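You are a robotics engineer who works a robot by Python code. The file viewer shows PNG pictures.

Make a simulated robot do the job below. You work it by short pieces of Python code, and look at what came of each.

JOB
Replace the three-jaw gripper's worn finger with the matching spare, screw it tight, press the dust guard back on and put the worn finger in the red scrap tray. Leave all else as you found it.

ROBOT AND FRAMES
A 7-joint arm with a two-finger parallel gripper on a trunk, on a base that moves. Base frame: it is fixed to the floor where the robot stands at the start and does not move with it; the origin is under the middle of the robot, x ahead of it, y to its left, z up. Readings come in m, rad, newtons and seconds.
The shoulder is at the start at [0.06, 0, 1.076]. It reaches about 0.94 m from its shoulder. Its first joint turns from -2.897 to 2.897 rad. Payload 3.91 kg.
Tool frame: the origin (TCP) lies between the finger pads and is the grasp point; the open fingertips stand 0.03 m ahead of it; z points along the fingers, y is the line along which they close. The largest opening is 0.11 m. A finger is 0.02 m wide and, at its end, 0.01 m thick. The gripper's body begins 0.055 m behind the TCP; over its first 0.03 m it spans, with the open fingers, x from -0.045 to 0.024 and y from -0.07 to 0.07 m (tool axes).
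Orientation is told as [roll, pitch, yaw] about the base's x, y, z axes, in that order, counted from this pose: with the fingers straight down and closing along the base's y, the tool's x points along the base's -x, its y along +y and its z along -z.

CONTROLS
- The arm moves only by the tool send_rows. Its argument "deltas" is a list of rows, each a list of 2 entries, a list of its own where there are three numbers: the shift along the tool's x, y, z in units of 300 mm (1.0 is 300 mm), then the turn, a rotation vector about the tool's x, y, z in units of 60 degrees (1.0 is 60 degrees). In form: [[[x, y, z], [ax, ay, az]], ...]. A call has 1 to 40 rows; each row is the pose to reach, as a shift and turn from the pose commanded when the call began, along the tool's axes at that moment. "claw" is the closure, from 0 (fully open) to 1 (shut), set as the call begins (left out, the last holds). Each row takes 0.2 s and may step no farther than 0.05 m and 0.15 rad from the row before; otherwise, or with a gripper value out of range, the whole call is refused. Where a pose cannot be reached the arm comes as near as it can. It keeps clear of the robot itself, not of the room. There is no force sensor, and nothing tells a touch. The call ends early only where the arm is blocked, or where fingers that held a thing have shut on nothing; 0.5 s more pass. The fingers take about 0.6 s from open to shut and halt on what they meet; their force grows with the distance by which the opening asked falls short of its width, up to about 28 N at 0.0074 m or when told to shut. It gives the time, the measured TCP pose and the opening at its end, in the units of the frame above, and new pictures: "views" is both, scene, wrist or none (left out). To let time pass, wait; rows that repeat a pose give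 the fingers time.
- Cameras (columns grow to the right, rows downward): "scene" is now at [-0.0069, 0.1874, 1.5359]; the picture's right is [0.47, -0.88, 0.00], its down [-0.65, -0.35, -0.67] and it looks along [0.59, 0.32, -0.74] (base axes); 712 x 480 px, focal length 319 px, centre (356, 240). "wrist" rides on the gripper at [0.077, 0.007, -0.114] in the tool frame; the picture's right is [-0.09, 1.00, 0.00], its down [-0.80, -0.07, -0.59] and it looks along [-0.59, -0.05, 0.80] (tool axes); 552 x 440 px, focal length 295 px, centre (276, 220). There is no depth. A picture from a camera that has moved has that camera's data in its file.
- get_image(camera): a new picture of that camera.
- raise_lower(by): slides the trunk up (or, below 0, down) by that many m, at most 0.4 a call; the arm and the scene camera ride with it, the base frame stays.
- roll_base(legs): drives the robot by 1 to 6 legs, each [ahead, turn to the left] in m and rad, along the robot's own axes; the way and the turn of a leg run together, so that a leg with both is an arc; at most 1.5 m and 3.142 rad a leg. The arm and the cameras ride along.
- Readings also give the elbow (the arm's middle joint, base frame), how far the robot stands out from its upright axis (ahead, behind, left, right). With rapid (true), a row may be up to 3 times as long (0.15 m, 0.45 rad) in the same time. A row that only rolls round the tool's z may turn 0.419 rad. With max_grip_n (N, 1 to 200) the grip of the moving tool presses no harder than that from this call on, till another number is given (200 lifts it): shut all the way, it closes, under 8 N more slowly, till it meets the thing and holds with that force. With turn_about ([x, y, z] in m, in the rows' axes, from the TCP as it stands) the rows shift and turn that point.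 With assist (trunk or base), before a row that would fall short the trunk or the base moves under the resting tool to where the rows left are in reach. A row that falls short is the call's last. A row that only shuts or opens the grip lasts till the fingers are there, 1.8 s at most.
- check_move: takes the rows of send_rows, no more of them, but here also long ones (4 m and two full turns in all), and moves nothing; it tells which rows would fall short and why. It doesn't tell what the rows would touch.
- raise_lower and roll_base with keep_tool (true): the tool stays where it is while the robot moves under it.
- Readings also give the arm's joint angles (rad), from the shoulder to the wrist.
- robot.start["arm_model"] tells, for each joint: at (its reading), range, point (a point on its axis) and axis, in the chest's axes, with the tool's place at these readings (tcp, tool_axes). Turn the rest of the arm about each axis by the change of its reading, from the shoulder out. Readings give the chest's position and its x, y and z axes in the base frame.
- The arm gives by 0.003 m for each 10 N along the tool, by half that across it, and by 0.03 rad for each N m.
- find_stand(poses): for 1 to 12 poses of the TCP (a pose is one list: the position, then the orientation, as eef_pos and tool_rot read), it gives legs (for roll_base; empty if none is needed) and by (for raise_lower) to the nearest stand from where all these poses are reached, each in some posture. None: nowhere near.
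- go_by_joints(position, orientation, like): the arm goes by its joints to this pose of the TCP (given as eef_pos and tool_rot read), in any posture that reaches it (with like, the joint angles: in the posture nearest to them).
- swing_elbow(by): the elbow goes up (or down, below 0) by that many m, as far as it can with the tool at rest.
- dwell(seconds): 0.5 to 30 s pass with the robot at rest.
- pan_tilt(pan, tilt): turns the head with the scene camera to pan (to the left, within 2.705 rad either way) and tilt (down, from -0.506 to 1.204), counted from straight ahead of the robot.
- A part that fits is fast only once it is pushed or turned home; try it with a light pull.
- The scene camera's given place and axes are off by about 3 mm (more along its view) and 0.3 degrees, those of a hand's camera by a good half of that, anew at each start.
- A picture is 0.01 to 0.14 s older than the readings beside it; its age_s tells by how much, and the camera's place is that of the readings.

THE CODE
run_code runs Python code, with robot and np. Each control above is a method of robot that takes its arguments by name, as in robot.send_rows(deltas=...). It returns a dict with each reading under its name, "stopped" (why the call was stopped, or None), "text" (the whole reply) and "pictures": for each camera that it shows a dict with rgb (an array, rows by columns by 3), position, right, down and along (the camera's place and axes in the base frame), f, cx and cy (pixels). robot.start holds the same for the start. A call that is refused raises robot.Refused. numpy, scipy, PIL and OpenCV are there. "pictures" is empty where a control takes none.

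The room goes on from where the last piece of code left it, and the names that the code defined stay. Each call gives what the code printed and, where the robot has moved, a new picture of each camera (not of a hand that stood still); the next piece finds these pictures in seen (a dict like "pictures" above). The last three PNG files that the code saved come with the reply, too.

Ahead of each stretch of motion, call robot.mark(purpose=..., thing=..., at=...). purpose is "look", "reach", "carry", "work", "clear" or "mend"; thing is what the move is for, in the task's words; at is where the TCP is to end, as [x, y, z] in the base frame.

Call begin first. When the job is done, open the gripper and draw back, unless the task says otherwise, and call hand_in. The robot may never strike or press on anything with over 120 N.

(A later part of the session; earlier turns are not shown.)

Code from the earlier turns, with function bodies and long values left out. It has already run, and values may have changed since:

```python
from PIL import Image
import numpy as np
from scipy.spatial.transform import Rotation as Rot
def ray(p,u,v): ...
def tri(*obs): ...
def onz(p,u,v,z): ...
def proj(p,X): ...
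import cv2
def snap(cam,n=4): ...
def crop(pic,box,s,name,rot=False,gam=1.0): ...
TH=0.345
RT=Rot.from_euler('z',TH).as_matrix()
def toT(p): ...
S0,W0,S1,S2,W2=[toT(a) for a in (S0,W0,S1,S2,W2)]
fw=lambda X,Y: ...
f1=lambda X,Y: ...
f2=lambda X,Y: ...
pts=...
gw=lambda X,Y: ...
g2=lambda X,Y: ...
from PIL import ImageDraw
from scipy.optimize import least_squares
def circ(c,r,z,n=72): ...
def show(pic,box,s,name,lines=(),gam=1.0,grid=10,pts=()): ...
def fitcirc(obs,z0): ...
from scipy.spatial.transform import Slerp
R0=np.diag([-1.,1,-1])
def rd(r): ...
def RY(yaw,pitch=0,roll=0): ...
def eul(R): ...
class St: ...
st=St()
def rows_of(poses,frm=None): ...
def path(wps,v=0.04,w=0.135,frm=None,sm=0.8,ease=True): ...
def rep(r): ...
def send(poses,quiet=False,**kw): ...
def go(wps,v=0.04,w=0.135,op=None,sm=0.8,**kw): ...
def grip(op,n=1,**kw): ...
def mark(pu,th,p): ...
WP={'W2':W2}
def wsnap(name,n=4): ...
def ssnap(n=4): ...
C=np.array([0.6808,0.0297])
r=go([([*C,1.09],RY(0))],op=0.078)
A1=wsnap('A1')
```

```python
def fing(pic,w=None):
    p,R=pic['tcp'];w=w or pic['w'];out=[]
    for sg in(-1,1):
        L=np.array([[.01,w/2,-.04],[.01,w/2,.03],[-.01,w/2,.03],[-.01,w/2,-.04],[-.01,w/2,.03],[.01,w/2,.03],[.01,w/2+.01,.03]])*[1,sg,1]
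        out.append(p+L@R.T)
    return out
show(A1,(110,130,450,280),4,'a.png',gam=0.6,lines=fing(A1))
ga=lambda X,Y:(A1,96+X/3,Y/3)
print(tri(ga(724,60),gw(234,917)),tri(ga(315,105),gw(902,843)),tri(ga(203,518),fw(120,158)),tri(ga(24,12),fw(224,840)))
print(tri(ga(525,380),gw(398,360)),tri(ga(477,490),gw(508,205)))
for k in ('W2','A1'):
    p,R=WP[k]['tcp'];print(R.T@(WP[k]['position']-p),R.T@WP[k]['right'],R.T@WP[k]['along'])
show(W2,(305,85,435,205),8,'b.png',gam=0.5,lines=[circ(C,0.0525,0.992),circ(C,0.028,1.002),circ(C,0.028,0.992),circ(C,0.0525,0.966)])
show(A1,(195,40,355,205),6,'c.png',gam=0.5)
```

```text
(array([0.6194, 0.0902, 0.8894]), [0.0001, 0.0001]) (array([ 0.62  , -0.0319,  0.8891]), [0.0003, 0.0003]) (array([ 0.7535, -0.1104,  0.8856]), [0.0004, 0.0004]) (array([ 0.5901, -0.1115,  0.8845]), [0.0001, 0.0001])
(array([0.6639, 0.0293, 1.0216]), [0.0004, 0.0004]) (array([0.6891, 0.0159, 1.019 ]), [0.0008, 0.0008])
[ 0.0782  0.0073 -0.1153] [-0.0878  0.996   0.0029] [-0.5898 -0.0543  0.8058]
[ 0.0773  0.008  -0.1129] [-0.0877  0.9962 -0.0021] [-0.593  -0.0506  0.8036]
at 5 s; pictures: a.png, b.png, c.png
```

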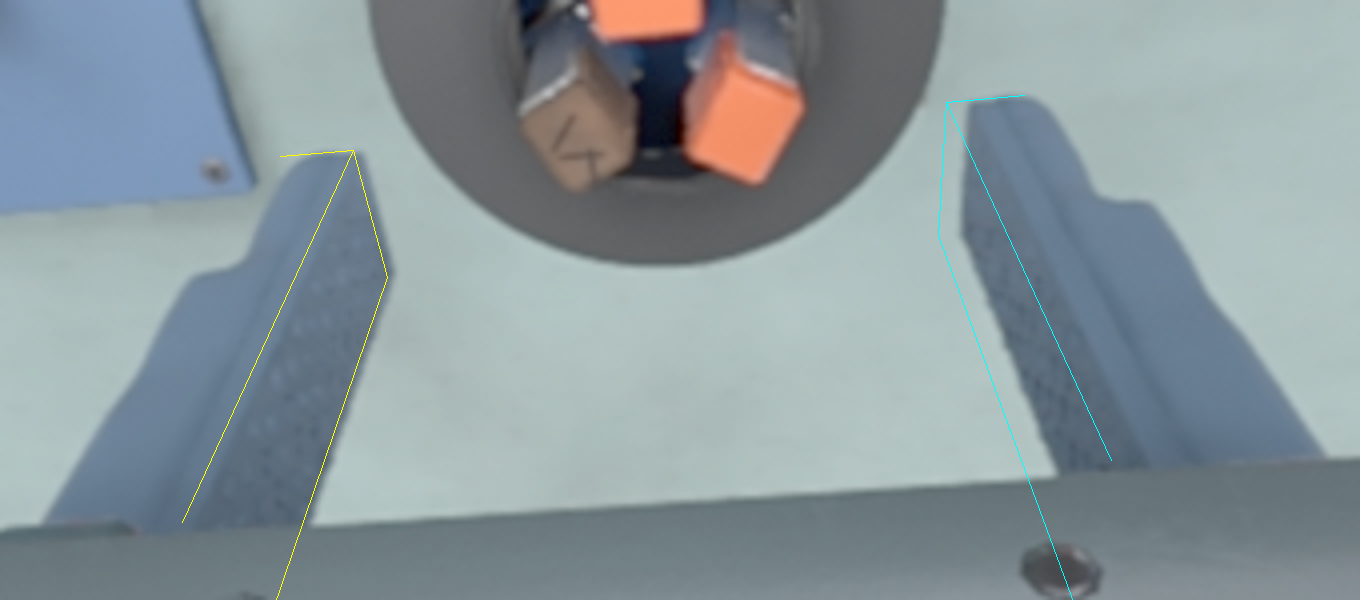

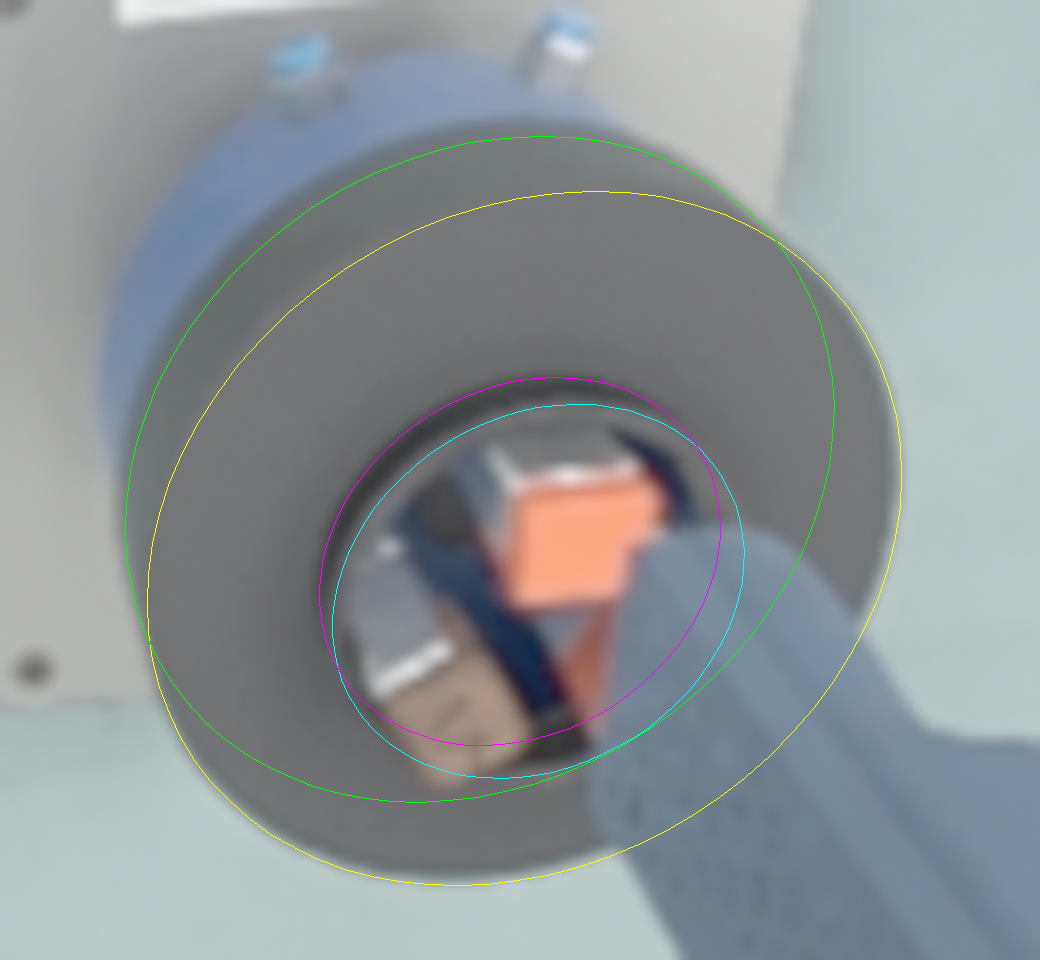

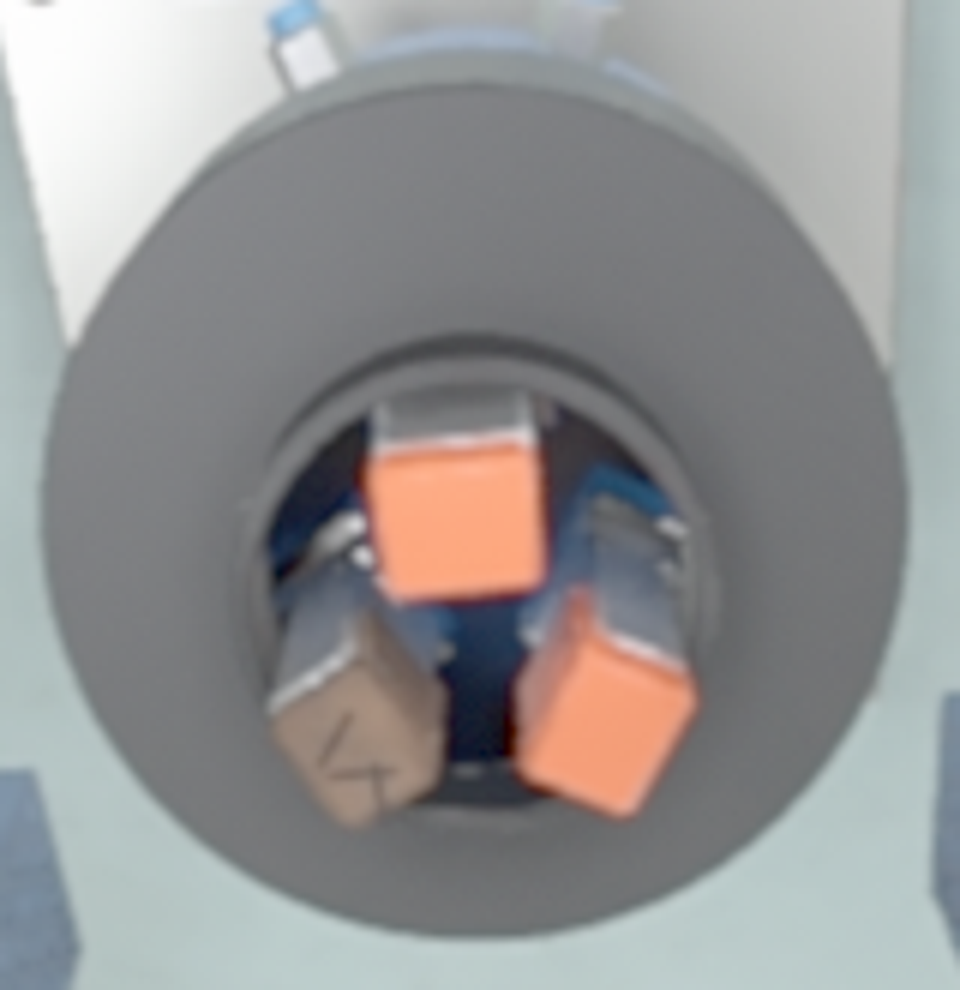

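```python
AM=robot.start['arm_model']
def fk(r):
    q=np.array(r['joint angles'])-AM['at'];R=np.eye(3);t=np.zeros(3)
    for a,pt,d in zip(AM['axis'],AM['point'],q):
        a=np.array(a)/np.linalg.norm(a);Ri=Rot.from_rotvec(a*d).as_matrix();ti=np.array(pt)-Ri@pt
        t=t+R@ti;R=R@Ri
    p=R@AM['tcp']+t;Rt=R@np.array(AM['tool_axes']).T
    Rc=np.array(r['chest axes']).T
    return RT.T@(Rc@p+r['chest position']),Rot.from_matrix(RT.T@Rc@Rt).as_matrix()
def camR(p): return Rot.from_matrix(np.stack([p['right'],p['down'],p['along']],1)).as_matrix()
A1['fk']=fk(st.last);W0['fk']=fk(robot.start)
W2['fk']=fk({'joint angles':[0.267, -0.087, 0.162, 1.941, 0.014, 1.286, -0.11],'chest position':[0.1971, 0.034, 1.0755],'chest axes':[[0.9438, 0.3305, 0.0], [-0.3305, 0.9438, -0.0001], [0.0, 0.0001, 1.0]]});W2['cmd']=W2['tcp']
for k in ('tcp','fk','cmd'):
  for P in (W0,W2,A1):
    if k in P:
        p,R=P[k];print(k,p,eul(R),R.T@(P['position']-p),Rot.from_matrix(R.T@camR(P)).as_euler('xyz',degrees=True))
for i in range(3):
    g=robot.get_image(camera='wrist');print(g.keys(),g['pictures']['wrist']['position'],g.get('eef_pos'))
gc=lambda X,Y:(A1,195+X/6,40+Y/6)
gb=lambda X,Y:(W2,305+X/8,85+Y/8)
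print(fitcirc([gc(*a) for a in [(42,510),(908,510),(475,940),(475,82),(170,818),(780,818)]]+[gb(*a) for a in [(896,480),(450,877),(230,800),(850,300),(590,838),(590,185)]],1.0))
```

```text
tcp [ 0.3741 -0.1701  1.1911] [ -0.0573   0.     -19.8243] [ 0.0776  0.0077 -0.1144] [-36.5004   0.1094  94.9694]
tcp [ 0.6083 -0.0704  1.1904] [ 0.1146 -0.1146 -0.5157] [ 0.0782  0.0073 -0.1153] [-36.3127  -0.1669  95.0365]
tcp [0.6793 0.0299 1.0894] [-0.2292  0.2292 -0.0573] [ 0.0773  0.008  -0.1129] [-36.524    0.1213  95.0335]
fk [ 0.3755 -0.169   1.1904] [ -0.0432  -0.0873 -19.7308] [ 0.0783  0.0063 -0.1153] [-36.4146   0.0876  95.063 ]
fk [ 0.6069 -0.0708  1.1905] [-0.046  -0.0277 -0.4332] [ 0.0769  0.0075 -0.1151] [-36.3851   0.0007  95.119 ]
fk [0.6794 0.0302 1.089 ] [-0.1221  0.1447 -0.0848] [ 0.0772  0.0079 -0.1134] [-36.4493   0.0072  95.0059]
cmd [ 0.6083 -0.0704  1.1904] [ 0.1146 -0.1146 -0.5157] [ 0.0782  0.0073 -0.1153] [-36.3127  -0.1669  95.0365]
cmd [0.6808 0.0297 1.09  ] [0. 0. 0.] [ 0.0783  0.0087 -0.1126] [-36.3158  -0.1271  95.0904]
dict_keys(['stopped', 'text', 'taken', 'pictures']) [0.554  0.2399 1.2026] None
dict_keys(['stopped', 'text', 'taken', 'pictures']) [0.554  0.2399 1.2026] None
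dict_keys(['stopped', 'text', 'taken', 'pictures']) [0.554  0.2399 1.2026] None
(array([0.681 , 0.0294, 0.0531, 0.9881]), np.float64(0.0024539378871173967))
at 5 s; pictures: none, as the robot has not moved
```

```python
def wsnap(name,n=4):
    q=toT(snap('wrist',n));q['tcp']=rd(st.last);q['fk']=fk(st.last);q['cmd']=(st.p.copy(),st.R.copy());q['w']=st.last['gripper_width'];q['q']=st.last['joint angles'];WP[name]=q;return q
def rep(r):
    p,R=rd(r);pf,Rf=fk(r)
    print('t',r['time'],'cmd',st.p,np.round(eul(st.R),1),'err mm',np.round((p-st.p)*1e3,1),'fk',np.round((pf-st.p)*1e3,1),'rerr',np.round(np.degrees(Rot.from_matrix(Rf@st.R.T).as_rotvec()),2),'w',r['gripper_width'],'q',np.round(r['joint angles'],2),'STOP:'+str(r['stopped']) if r['stopped'] else '')
r=go([([0.6820,0.0293,1.0215],RY(0))],v=0.025,op=0.070)
A2=wsnap('A2')
show(A2,(136,30,416,280),4,'a.png',gam=0.6,lines=[circ(C,0.053,0.989),circ(C,0.028,0.997)])
```

```text
t 6.1 cmd [0.682  0.0293 1.0215] [0. 0. 0.] err mm [-2.2  0.3  0.9] fk [-2.8  0.1  0.6] rerr [-0.1   0.21 -0.09] w 0.0701 q [ 0.08  0.29  0.28  2.02 -0.1   0.86  0.25]
at 6 s; pictures: scene, wrist, a.png
```

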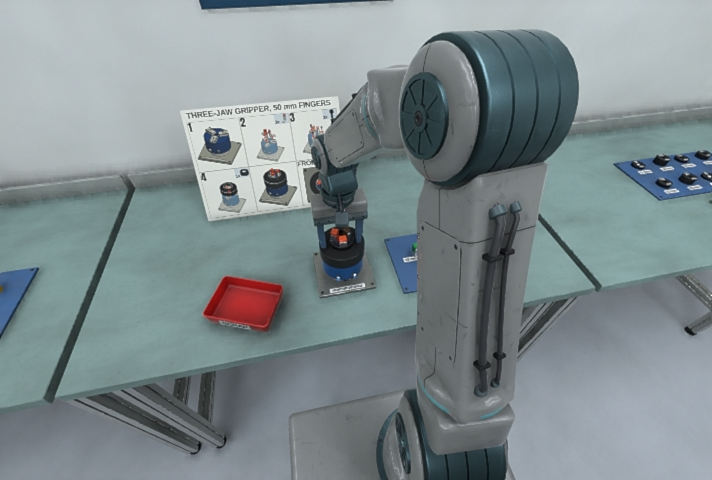

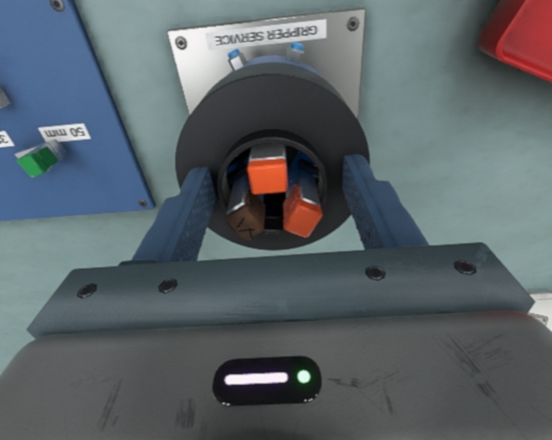

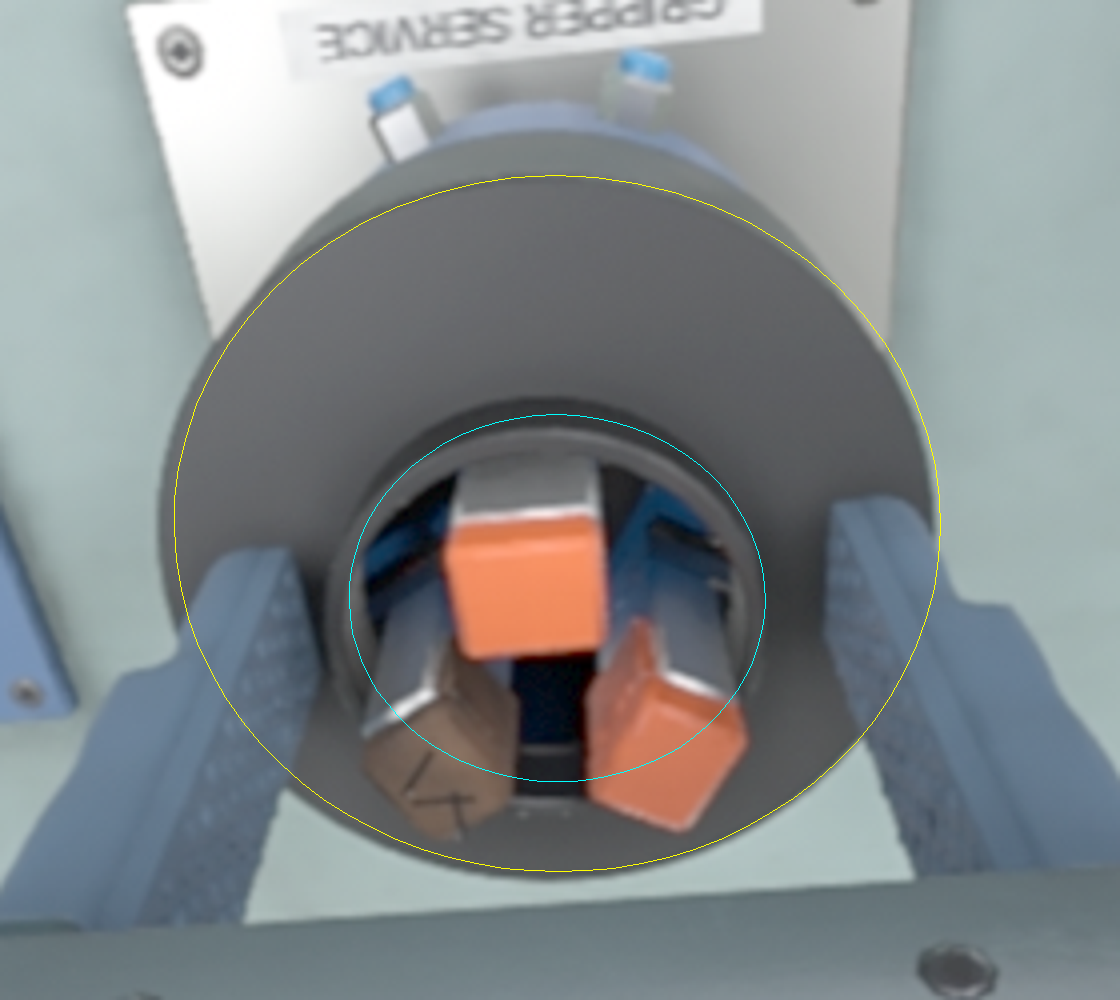

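```python
from scipy.ndimage import map_coordinates,gaussian_filter
def samp(img,uv):
    uv=np.asarray(uv);return np.stack([map_coordinates(img[...,c].astype(float),[uv[...,1]-.5,uv[...,0]-.5],order=1,mode='nearest') for c in range(3)],-1)
def edgept(img,q,n,rng=3.0):
    t=np.arange(-rng,rng+.01,0.1);n=np.array(n)/np.linalg.norm(n)
    a=samp(img,q+np.outer(t+.75,n))-samp(img,q+np.outer(t-.75,n));g=np.linalg.norm(a,axis=1)
    i=g.argmax();m=(np.abs(t-t[i])<1.6)&(g>0.6*g[i]);wg=(g-0.6*g[i])*m
    return q+n*(wg@t)/max(wg.sum(),1e-9),g[i]
def blob(img,q,rad=3.0,dark=True,it=6):
    g=img.astype(float).mean(2);q=np.array(q,float)
    for _ in range(it):
        t=np.arange(-rad,rad+.01,.25);X,Y=np.meshgrid(t,t);m=X**2+Y**2<=rad**2
        a=map_coordinates(g,[q[1]+Y-.5,q[0]+X-.5],order=1,mode='nearest');a=-a if dark else a
        th=0.5*(a[m].max()+np.percentile(a[m],15));wg=np.clip(a-th,0,None)*m
        q=q+np.array([(wg*X).sum(),(wg*Y).sum()])/wg.sum()
    return q
HEp0=np.mean([P[k][1].T@(P['position']-P[k][0]) for P in (W0,W2,A1,A2) for k in ('tcp','fk')],0)
HER0=Rot.from_matrix([P[k][1].T@camR(P) for P in (W0,W2,A1,A2) for k in ('tcp','fk')]).mean().as_matrix()
print(HEp0)
def mkcam(p,R,rgb=None): return dict(position=p,right=R[:,0],down=R[:,1],along=R[:,2],f=295.4,cx=276.,cy=220.,rgb=rgb,T=True)
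W0['w']=W2['w']=0.1102
def flines(w,sg,dl=0.001,hw=0.01,tz=0.03):
    y=sg*(w/2+dl)
    return [np.array([[-hw,y,tz-.004],[-hw,y,-0.004]]),np.array([[hw-.003,y,tz],[-hw+.003,y,tz]]),np.array([[hw,y+sg*.0015,tz],[hw,y+sg*.005,tz]])]
c0=mkcam(HEp0+[0,-0.002,0],HER0);FE=[]
for P,sgs in ((W0,(-1,1)),(A1,(-1,1))):
    for sg in sgs:
        for k,L in enumerate(flines(P['w'],sg)):
            a,b=proj(c0,L);n=np.array([b[1]-a[1],a[0]-b[0]])
            for t in np.linspace(0,1,[10,6,3][k]):
                q,g=edgept(P['rgb'],a+(b-a)*t,n,2.5)
                if g>35: FE.append((P['w'],sg,k,q))
SCR=[blob(A1['rgb'],q,11) for q in [(87,291),(167,286),(375,273),(465,268)]];print(SCR,len(FE))
def fres(c,dl,hw,tz):
    o=[]
    for w_,sg,k,q in FE:
        a,b=proj(c,flines(w_,sg,dl,hw,tz)[k]);n=np.array([b[1]-a[1],a[0]-b[0]]);o.append((q-a)@n/np.linalg.norm(n))
    return np.array(o)
def res(x):
    c=mkcam(HEp0+x[:3]*1e-3,Rot.from_rotvec(np.radians(x[3:6])).as_matrix()@HER0)
    return np.r_[fres(c,x[6]*1e-3,.01+x[7]*1e-3,.03+x[8]*1e-3)/0.4,x[:3]/1.8,x[3:6]/0.18,x[6]/1,x[7]/.5,x[8]/.5]
s=least_squares(res,np.zeros(9),loss='soft_l1');print(s.x,np.sqrt(np.diag(np.linalg.inv(s.jac.T@s.jac))),np.round(s.fun[:len(FE)]*.4,1))
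```

```text
[ 0.0776  0.0075 -0.1145]
[array([ 88.3149, 289.5252]), array([167.9714, 285.1625]), array([374.2666, 272.5378]), array([463.6927, 266.782 ])] 74
[-0.5398 -1.0689  0.7406  0.0493  0.0221  0.0913  0.9836 -0.2635 -0.0531] [0.4655 0.3913 0.7451 0.1101 0.1618 0.0898 0.1749 0.0763 0.4905] [ 0.4  0.   0.3 -0.1 -0.1 -0.1 -0.1  0.   0.   0.   3.2 -0.1  0.8 -0.3  0.2 -0.4 -0.3  0.1  0.1  0.   0.   0.   0.   0.1  0.  -0.   0.   0.   0.2
 -0.1  0.1  0.1 -0.  -0.3 -0.1  0.3 -0.1  0.2 -0.1  0.  -0.1 -0.   0.1 -0.   0.   0.1 -0.1 -0.1 -0.  -0.1 -0.1 -0.2  0.4  0.2 -0.2  0.  -0.  -0.
  0.2 -0.3  0.   0.2 -0.2  0.  -0.  -0.2 -0.1  0.  -0.1 -0.1  0.  -0.3  0.1  0.2]
at 6 s; pictures: none, as the robot has not moved
```

```python
HX=s.x.copy()
def he(x=None):
    x=HX if x is None else x
    return HEp0+x[:3]*1e-3,Rot.from_rotvec(np.radians(x[3:6])).as_matrix()@HER0
def prior(P):
    Rc=camR(P)@HER0.T
    R=Rot.from_matrix([P['fk'][1],P['tcp'][1],Rc]).mean([.5,.25,.25]).as_matrix()
    return .5*P['fk'][0]+.25*P['tcp'][0]+.25*(P['position']-R@HEp0),R
def pose(P): 
    P=WP[P] if isinstance(P,str) else P
    return P.get('ba') or prior(P)
def cam(P,ps=None,x=None):
    P=WP[P] if isinstance(P,str) else P
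    p,R=ps or pose(P);hp,hR=he(x);c=mkcam(p+R@hp,R@hR,P['rgb']);c['tcp']=(p,R);c['w']=P['w'];return c
def tcam(P): return cam(P,(np.zeros(3),np.eye(3)))
OB={}  # (pic,landmark)->uv
LM={}
def add(pn,ln,uv,rad=None,dark=True,sg=0.3):
    if rad: uv=blob(WP[pn]['rgb'],uv,rad,dark)
    OB[(pn,ln)]=(np.array(uv,float),sg)
def ba(verbose=True):
    global HX
    lns=sorted({l for _,l in OB if sum(b==l for _,b in OB)>1});obs=[(k,v) for k,v in OB.items() if k[1] in lns];pns=sorted({k[0] for k,_ in obs})
    pr={n:prior(WP[n]) for n in pns}
    L0={l:tri(*[(cam(k[0]),*v[0]) for k,v in obs if k[1]==l])[0] for l in lns}
    def unp(x):
        ps={n:(pr[n][0]+x[9+6*i:12+6*i]*1e-3,Rot.from_rotvec(np.radians(x[12+6*i:15+6*i])).as_matrix()@pr[n][1]) for i,n in enumerate(pns)}
        o=9+6*len(pns);return ps,{l:L0[l]+x[o+3*i:o+3*i+3]*1e-3 for i,l in enumerate(lns)}
    def res(x):
        ps,L=unp(x);cs={n:cam(n,ps[n],x) for n in pns};d=x[9:9+6*len(pns)].reshape(-1,6)
        return np.r_[np.concatenate([(proj(cs[k[0]],L[k[1]])-v[0])/v[1] for k,v in obs]),(d/[.45,.45,.45,.07,.07,.07]).ravel(),
          fres(mkcam(*he(x)),x[6]*1e-3,.01+x[7]*1e-3,.03+x[8]*1e-3)/0.5,x[:3]/1.8,x[3:6]/0.2,x[6]/1,x[7]/.5,x[8]/.4]
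    x0=np.zeros(9+6*len(pns)+3*len(lns));x0[:9]=HX
    s=least_squares(res,x0,loss='soft_l1',f_scale=2,max_nfev=15);ps,L=unp(s.x);HX=s.x[:9].copy();LM.update(L)
    for n in pns: WP[n]['ba']=ps[n]
    if verbose:
        print('HX',HX)
        for i,n in enumerate(pns): print(n,ps[n][0],np.round(eul(ps[n][1]),2),np.round(s.x[9+6*i:15+6*i],2))
        for l in lns: print(l,L[l])
        for i,(k,v) in enumerate(obs):
            e=s.fun[2*i:2*i+2]*v[1]
            if np.abs(e).max()>0.6: print('resid',k,e)
for pn,d in dict(W2=dict(pFL=gw(234,917)[1:],pFR=gw(902,843)[1:],pBR=gw(880,252)[1:],mFL=fw(224,840)[1:],mFR=fw(1229,723)[1:],mBL=fw(120,158)[1:],mBR=fw(928,85)[1:],post=fw(873,227)[1:],oh1=fw(883,345)[1:],oh2=fw(930,344)[1:]),
  A1=dict(pFL=ga(724,60)[1:],pFR=ga(315,105)[1:],mBL=ga(203,518)[1:],mFL=ga(24,12)[1:]),A2=dict(pFL=(353,23.5),pFR=(181,42.7),mBL=(142.5,203),mFL=(56,3))).items():
    for l,uv in d.items(): add(pn,l,uv,2.2)
ba()
def fitring(items,x0,fixr=None):
    # items: (picname, a0,a1 degrees)
    x=np.array(x0,float)
    for rng in (4,2):
        E=[]
        for pn,a0,a1 in items:
            c=cam(pn)
            for a in np.radians(np.linspace(a0,a1,max(3,int((a1-a0)/8)))):
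                e=np.array([np.cos(a),np.sin(a),0]);X=np.array([x[0],x[1],x[3]])+x[2]*e;q=proj(c,X);t=proj(c,X+1e-4*np.array([-e[1],e[0],0]))-q
                E.append((c,edgept(c['rgb'],q,[t[1],-t[0]],rng)[0]))
        s=least_squares(lambda x:[1e3*(np.linalg.norm(onz(c,*q,x[3])[:2]-x[:2])-x[2]) for c,q in E]+([1e5*(x[2]-fixr)] if fixr else []),x,loss='soft_l1',f_scale=.3,x_scale=1e-3);x=s.x
    return x,np.round(np.median(np.abs(s.fun)),2)
print(fitring([('A1',-110,110),('W2',-60,5),('W2',75,110),('A2',-35,35),('A2',110,125),('A2',-125,-110)],[.681,.028,.053,.990]))
```

```text
HX [-0.6398 -0.8725  0.4337  0.1185  0.1069  0.1114  1.0305 -0.262  -0.0212]
A1 [0.6793 0.0299 1.0888] [-0.18  0.19 -0.06] [-0.18 -0.31  0.04 -0.02  0.02  0.01]
A2 [0.6796 0.0299 1.0223] [-0.08  0.2  -0.08] [ 0.25  0.36  0.03  0.02 -0.02  0.01]
W2 [ 0.6073 -0.0707  1.1906] [-0.02 -0.03 -0.49] [-0.07 -0.04 -0.07 -0.01  0.01 -0.02]
mBL [ 0.7515 -0.1116  0.8889]
mFL [ 0.5892 -0.1117  0.8903]
pFL [0.619  0.0887 0.888 ]
pFR [ 0.6191 -0.0336  0.892 ]
(array([0.6797, 0.0273, 0.0523, 0.9929]), np.float64(0.07))
at 6 s; pictures: none, as the robot has not moved
```

```python
r=send([(st.p+[0,-0.0026,0.0003],st.R)]*4,claw=1.0)
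A3=wsnap('A3')
if 0.05<r['gripper_width']<0.06:
    mark('work','dust guard',st.p+[0,0,0.085])
    r=go([(st.p+[0,0,0.02],st.R,0.006),(st.p+[0,0,0.085],st.R,0.025)])
    A4=wsnap('A4')
show(A3,(136,30,416,280),3,'a.png',gam=0.6)
```

```text
t 7.2 cmd [0.682  0.0267 1.0218] [0. 0. 0.] err mm [-1.9 -0.9  1.8] fk [-3.  -0.4  1.1] rerr [ 0.12  0.38 -0.12] w 0.0556 q [ 0.09  0.29  0.28  2.02 -0.1   0.86  0.24] 
t 9.1 cmd [0.682  0.0267 1.1068] [0. 0. 0.] err mm [ 0.3 -2.2  0. ] fk [ 0.1 -1.7  0.3] rerr [0.13 0.29 0.05] w 0.0556 q [ 0.1   0.18  0.28  1.88 -0.05  1.09  0.2 ]
at 9 s; pictures: scene, wrist, a.png
```

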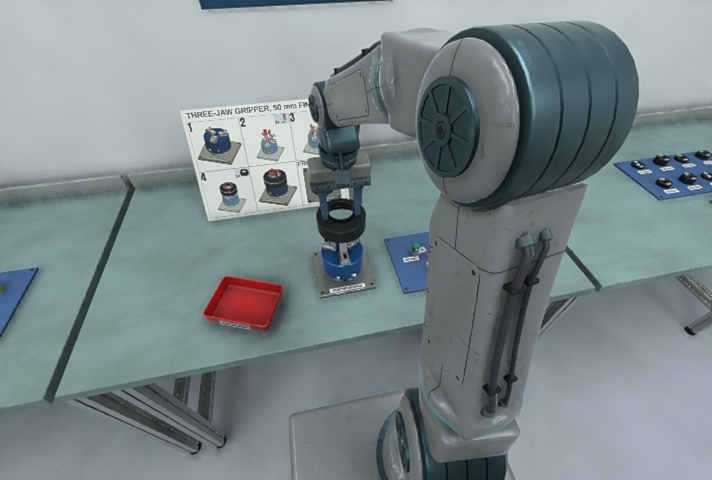

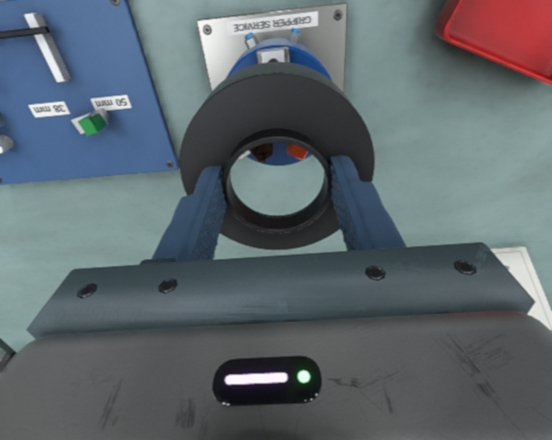

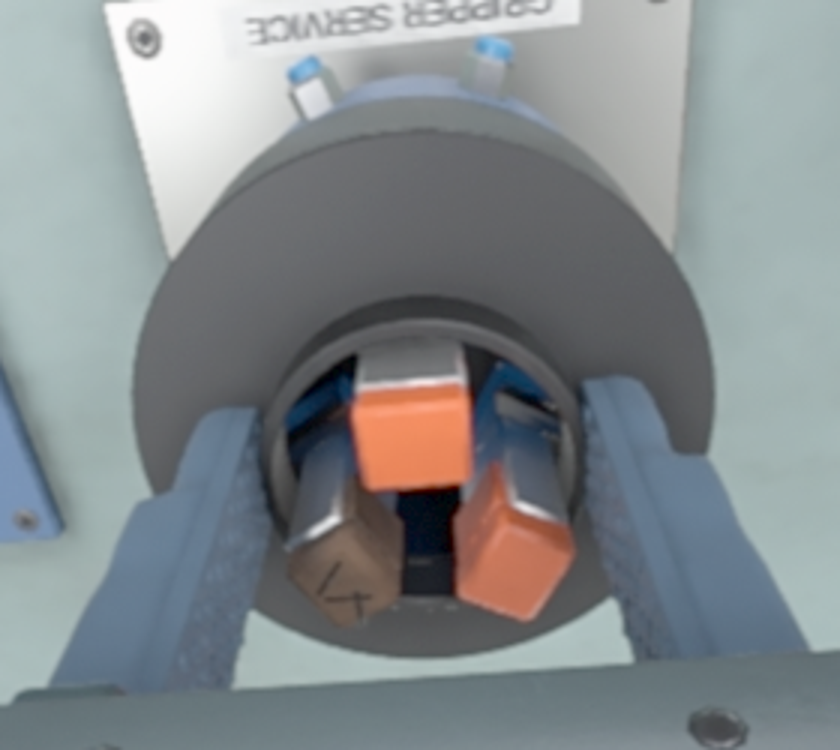

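```python
S3=ssnap()
GP=np.array([0.765,0.185])
mark('carry','dust guard',[*GP,0.943])
r=go([([0.735,0.13,1.095],RY(0)),([*GP,1.04],RY(0)),([*GP,0.96],RY(0),0.03),([*GP,0.943],RY(0),0.008)])
A5=wsnap('A5');S4=ssnap()
show(S4,(230,150,390,305),7,'a.png',gam=0.7)
show(S3,(300,180,390,305),8,'b.png',gam=0.7)
```

```text
t 11.7 cmd [0.765 0.185 0.943] [0. 0. 0.] err mm [-0.2 -0.5 -0.1] fk [-0.6 -2.4  1.2] rerr [ 0.04 -0.08  0.  ] w 0.0556 q [-0.21  0.69  0.3   1.62 -0.25  0.87  0.6 ]
at 12 s; pictures: scene, wrist, a.png, b.png
```

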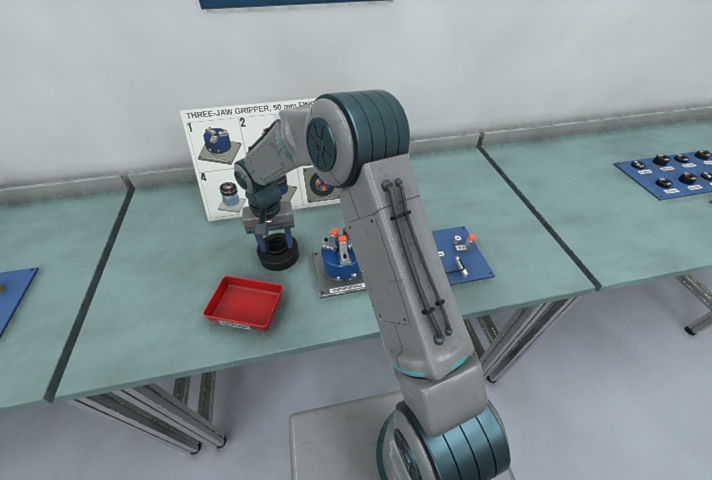

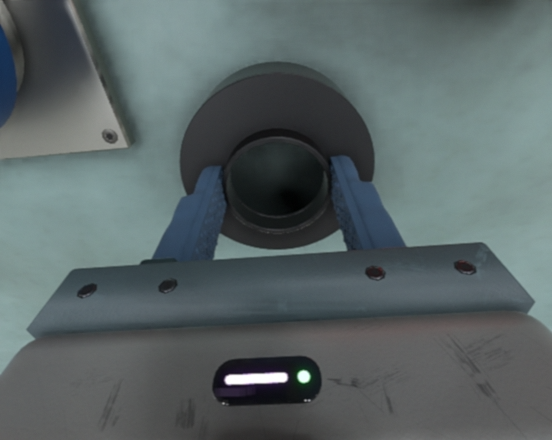

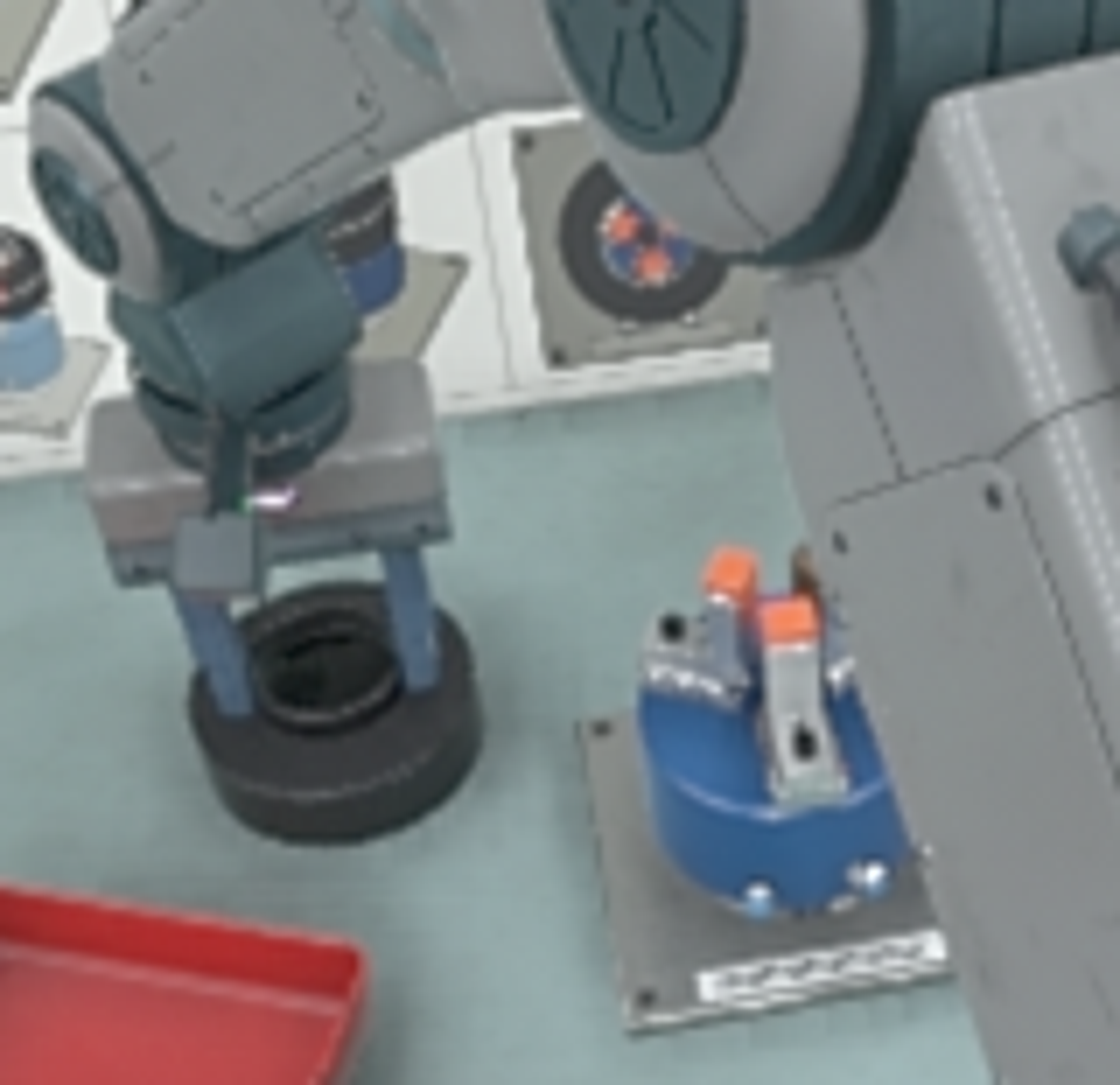

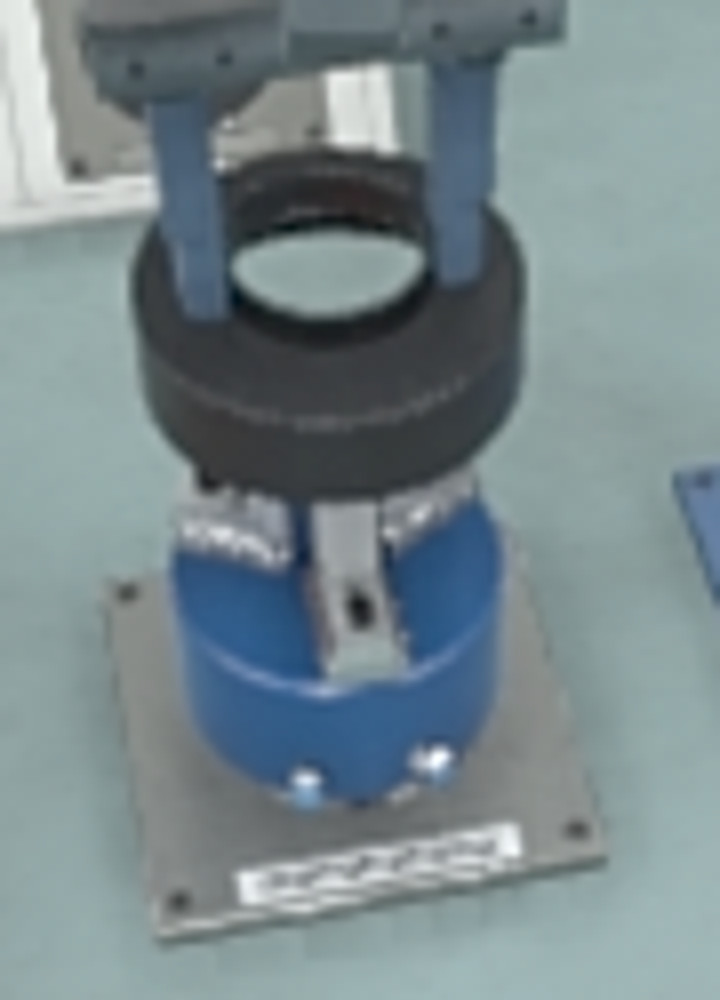

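```python
def auto(pn,lns,rad=2.2):
    for l in lns:
        add(pn,l,proj(cam(pn),LM[l]),rad)
auto('A3',['pFL','pFR','mBL']);auto('A4',['pFL','pFR','mBL','mFL'])
ba()
q=blob(A5['rgb'],(110,136),3);print(q,[onz(cam('A5'),*q,z) for z in (0.886,0.89)],[onz(cam('W2'),*OB[('W2','pBR')][0],z) for z in (0.886,0.89)])
c=cam('A5');p5=pose('A5')[0];print(p5)
g=fitring([('A5',-35,35),('A5',110,125),('A5',-125,-110)],[.765,.184,.0523,.913],fixr=0.0523)[0];print(g)
show(c,(170,45,390,260),5,'a.png',gam=0.6,lines=[circ(g,g[2],g[3]),circ(g,g[2],g[3]-0.03)])
show(c,(60,90,160,170),10,'b.png',gam=0.6)
```

```text
HX [-0.5732 -0.8292  0.474   0.1312  0.0773  0.119   1.0307 -0.2666 -0.0216]
A1 [0.6791 0.0296 1.0889] [-0.2   0.19 -0.06] [-0.32 -0.59  0.14 -0.05  0.03  0.  ]
A2 [0.6795 0.0295 1.0226] [-0.11  0.21 -0.08] [ 0.12  0.03  0.28 -0.01 -0.01  0.01]
A3 [0.6796 0.0268 1.023 ] [ 0.11  0.33 -0.04] [-0.01  0.42 -0.16  0.03  0.    0.01]
A4 [0.6825 0.0252 1.1065] [0.14 0.28 0.02] [ 0.32  0.19 -0.18  0.03 -0.03  0.01]
W2 [ 0.6073 -0.0708  1.1906] [-0.03 -0.03 -0.5 ] [-0.12 -0.1  -0.07 -0.02  0.01 -0.03]
mBL [ 0.7512 -0.1117  0.8898]
mFL [ 0.5891 -0.1117  0.8912]
pFL [0.6189 0.088  0.8893]
pFR [ 0.619  -0.0339  0.8928]
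[109.6589 136.6184] [array([0.7431, 0.0848, 0.886 ]), array([0.7418, 0.0873, 0.89  ])] [array([ 0.7436, -0.0334,  0.886 ]), array([ 0.7416, -0.0336,  0.89  ])]
[0.7649 0.1833 0.9435]
[0.7651 0.1833 0.0523 0.9138]
at 12 s; pictures: a.png, b.png
```

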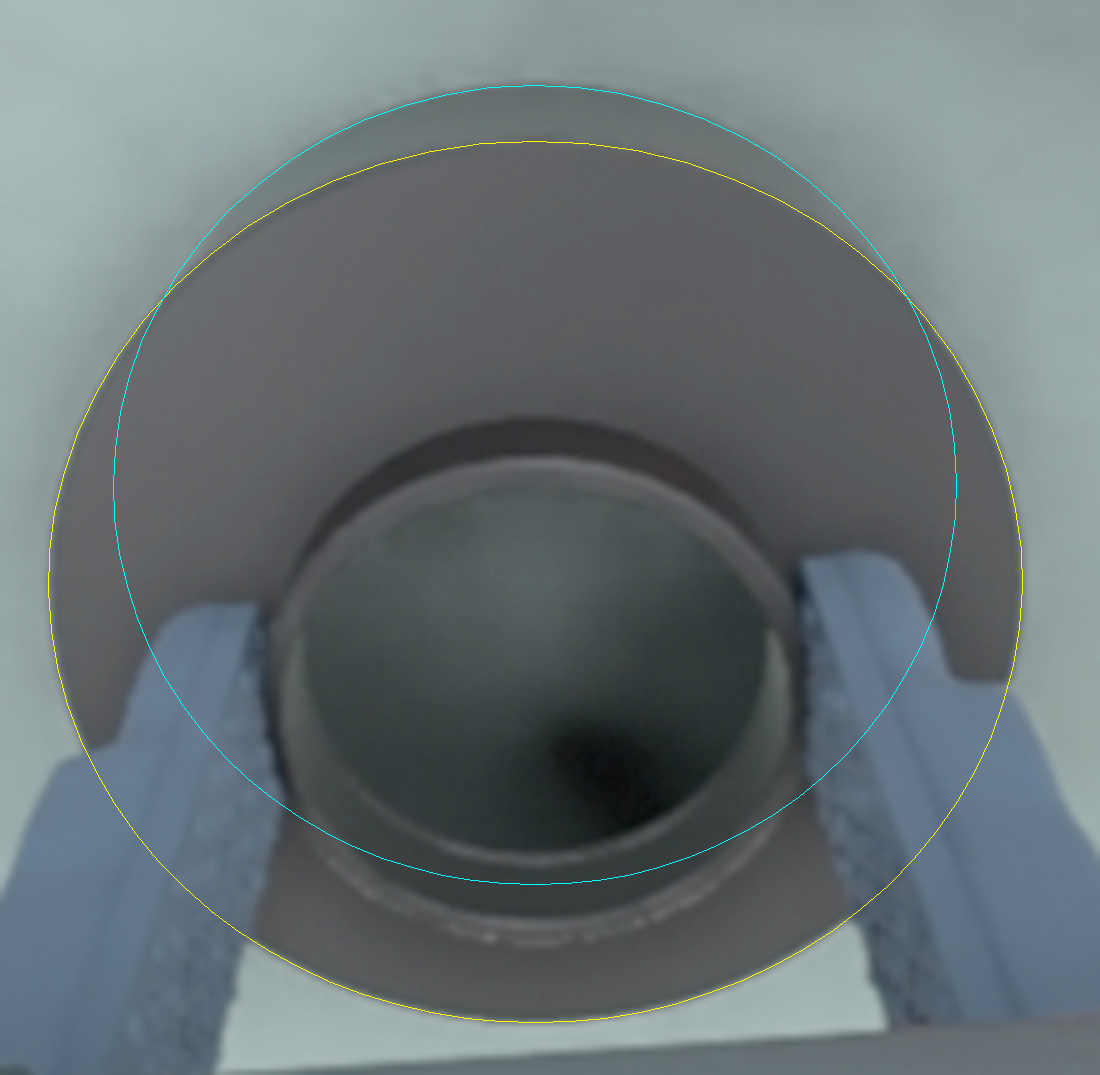

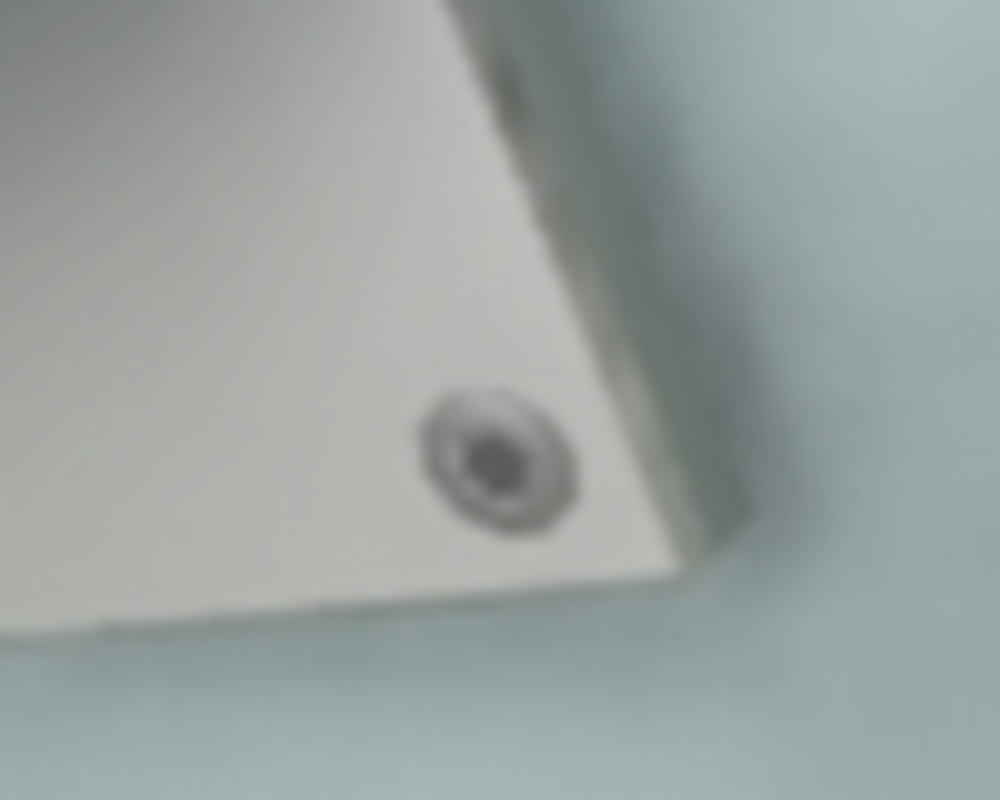

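```python
GUARD=dict(p=pose('A5')[0].copy())
mark('clear','dust guard',[0.76,0.175,1.03])
p=st.p.copy()
r=send([(p+[0,0,-0.001],st.R)]*2+path([(p+[0,0,0.03],st.R,0.02),([0.76,0.175,1.03],RY(-5))]),claw=1-0.072/0.11)
mark('reach','hex key',[0.607,-0.245,0.91])
r=go([([0.75,0.13,1.08],RY(-15)),([0.715,0.0,1.075],RY(-35))],op=0.05)
B1=wsnap('B1')
show(cam('B1'),(190,10,410,190),6,'a.png',gam=0.6)
```

```text
t 13.4 cmd [0.76  0.175 1.03 ] [ 0.  0. -5.] err mm [-2.5 -0.5 -0.7] fk [-3.  -0.8 -0.3] rerr [-0.19  0.25  0.23] w 0.0715 q [-0.19  0.55  0.3   1.59 -0.18  1.04  0.62] 
t 15.2 cmd [0.715 0.    1.075] [  0.   0. -35.] err mm [ 0.7 -0.8  1.1] fk [-1.5 -3.3  0.7] rerr [-0.17  0.04 -0.12] w 0.0497 q [ 0.04  0.28  0.14  1.84 -0.05  1.02  0.73]
at 15 s; pictures: scene, wrist, a.png
```

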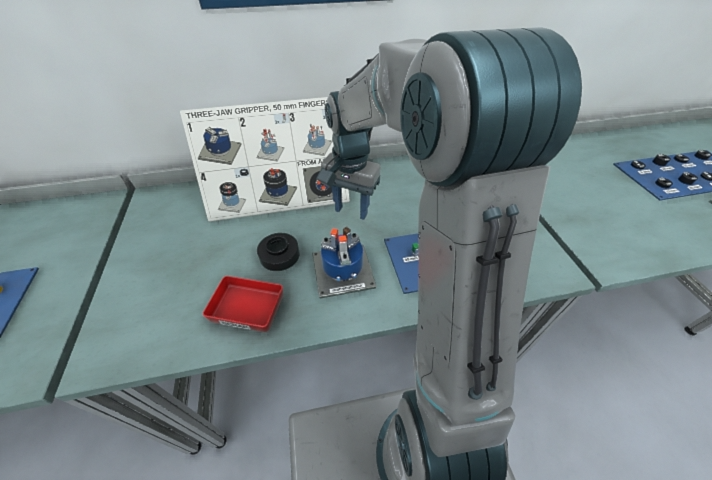

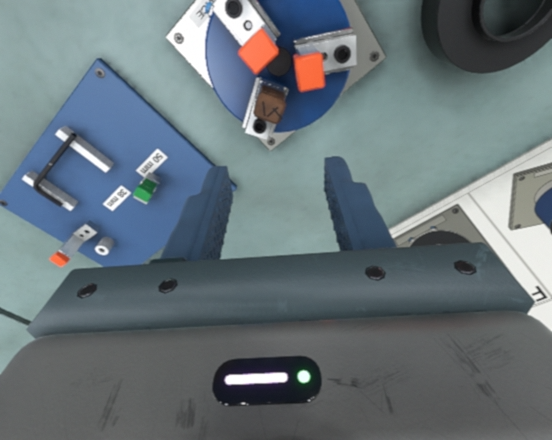

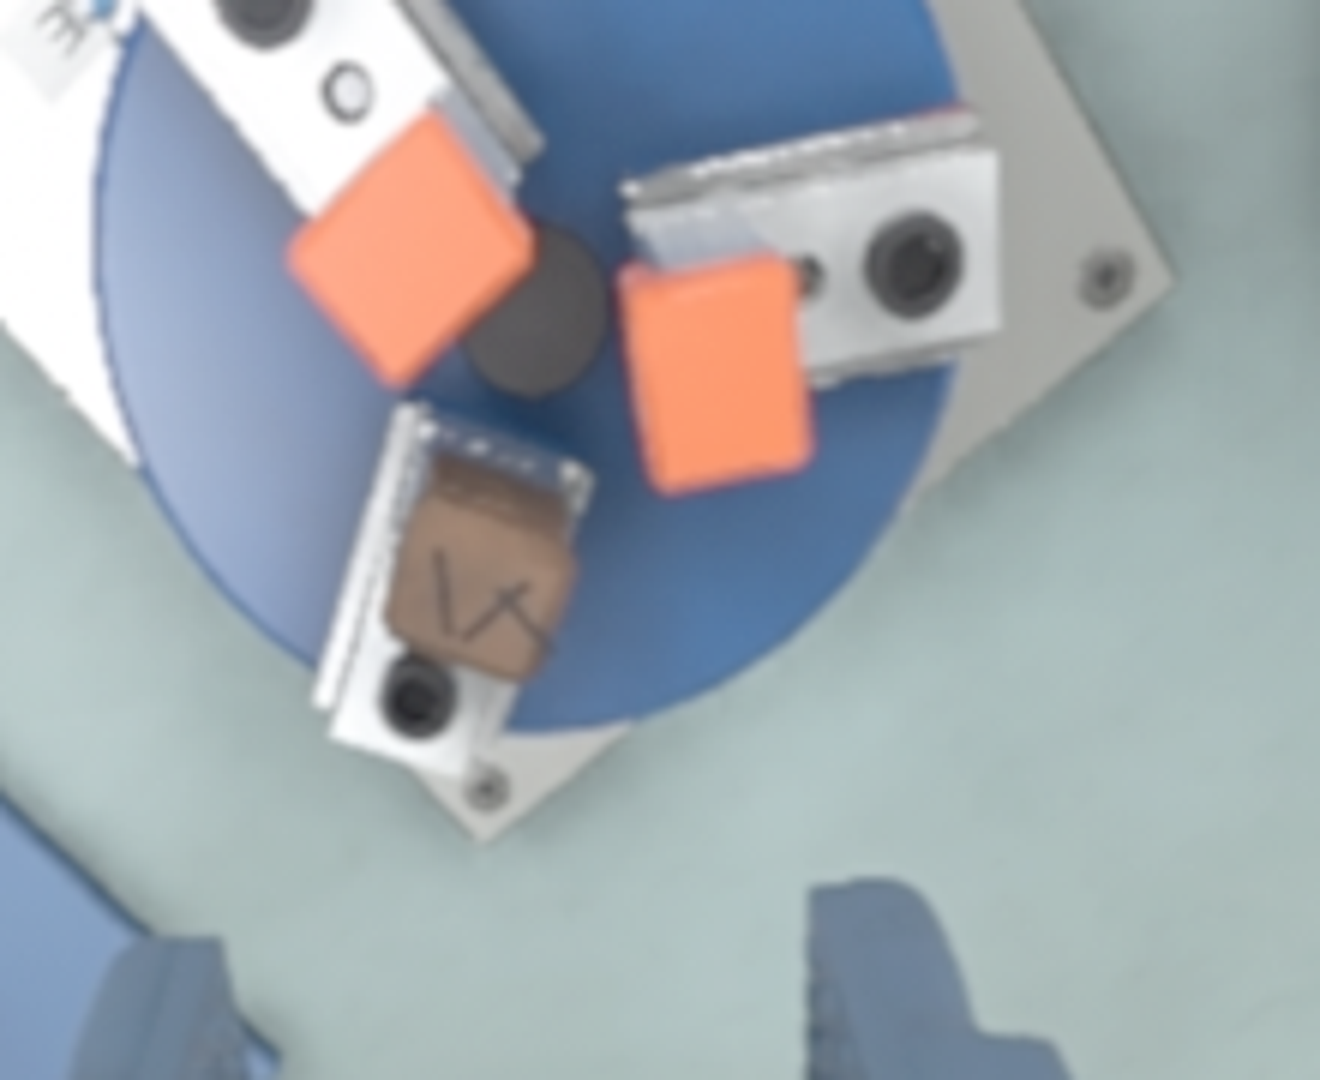

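```python
def prior(P):
    Rc=camR(P)@HER0.T
    R=Rot.from_matrix([P['fk'][1],P['tcp'][1],Rc]).mean([.2,.4,.4]).as_matrix()
    return .1*P['fk'][0]+.45*P['tcp'][0]+.45*(P['position']-R@HEp0),R
def snapf(camn,n=12):
    return np.mean([robot.get_image(camera=camn)['pictures'][camn]['rgb'].astype(float) for _ in range(n)],0)
def enh(img,box,s,name,lo=None,hi=None):
    g=img[box[1]:box[3],box[0]:box[2]].astype(np.float32).mean(2);g=cv2.resize(g,None,fx=s,fy=s,interpolation=cv2.INTER_LANCZOS4)
    lo=g.min() if lo is None else lo;hi=g.max() if hi is None else hi
    a=(np.clip((g-lo)/(hi-lo),0,1)*255).astype(np.uint8)
    if name: Image.fromarray(a).save(name)
    return a
add('A5','pBL',(109.6,136.6),2.5)
add('B1','pBL',(190+1106/6,10+277/6),2.2);add('B1','pBR',(190+486/6,10+789/6),2.2)
auto('B1',['pFR','mFL'])
ba()
F=snapf('wrist')
Image.fromarray(np.hstack([enh(F,(248,114,272,138),24,None,hi=70),enh(F,(330,42,354,66),24,None,hi=70)])).save('a.png')
show(cam('B1'),(0,110,180,280),6,'b.png',gam=0.8)
```

```text
HX [-0.474  -0.7095  0.7063  0.1685 -0.      0.1412  0.986  -0.2861 -0.0346]
A1 [0.6795 0.0297 1.0889] [-0.22  0.18 -0.04] [ 0.   -0.46  0.2  -0.04  0.01  0.01]
A2 [0.68   0.0296 1.0226] [-0.11  0.19 -0.07] [ 0.47  0.03  0.16 -0.01 -0.03  0.02]
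A3 [0.6801 0.0269 1.023 ] [ 0.1   0.3  -0.01] [-0.07  0.45 -0.34  0.04  0.01 -0.  ]
A4 [0.6828 0.0253 1.1063] [0.13 0.26 0.02] [ 0.7   0.27 -0.01  0.02 -0.05  0.03]
A5 [0.7651 0.1838 0.9429] [ 0.02 -0.03 -0.08] [-0.23 -0.01 -0.07  0.    0.   -0.01]
B1 [ 0.7145 -0.0023  1.0761] [ -0.17  -0.1  -35.16] [-0.49 -0.11  0.1  -0.    0.03 -0.03]
W2 [ 0.6076 -0.0708  1.1907] [-0.01 -0.02 -0.51] [-0.25 -0.16 -0.07 -0.02  0.03 -0.02]
mBL [ 0.7521 -0.1119  0.8897]
mFL [ 0.5898 -0.1119  0.8907]
pBL [0.7418 0.0882 0.8899]
pBR [ 0.7417 -0.0339  0.8914]
pFL [0.6197 0.088  0.8893]
pFR [ 0.6198 -0.034   0.8919]
at 15 s; pictures: a.png, b.png
```

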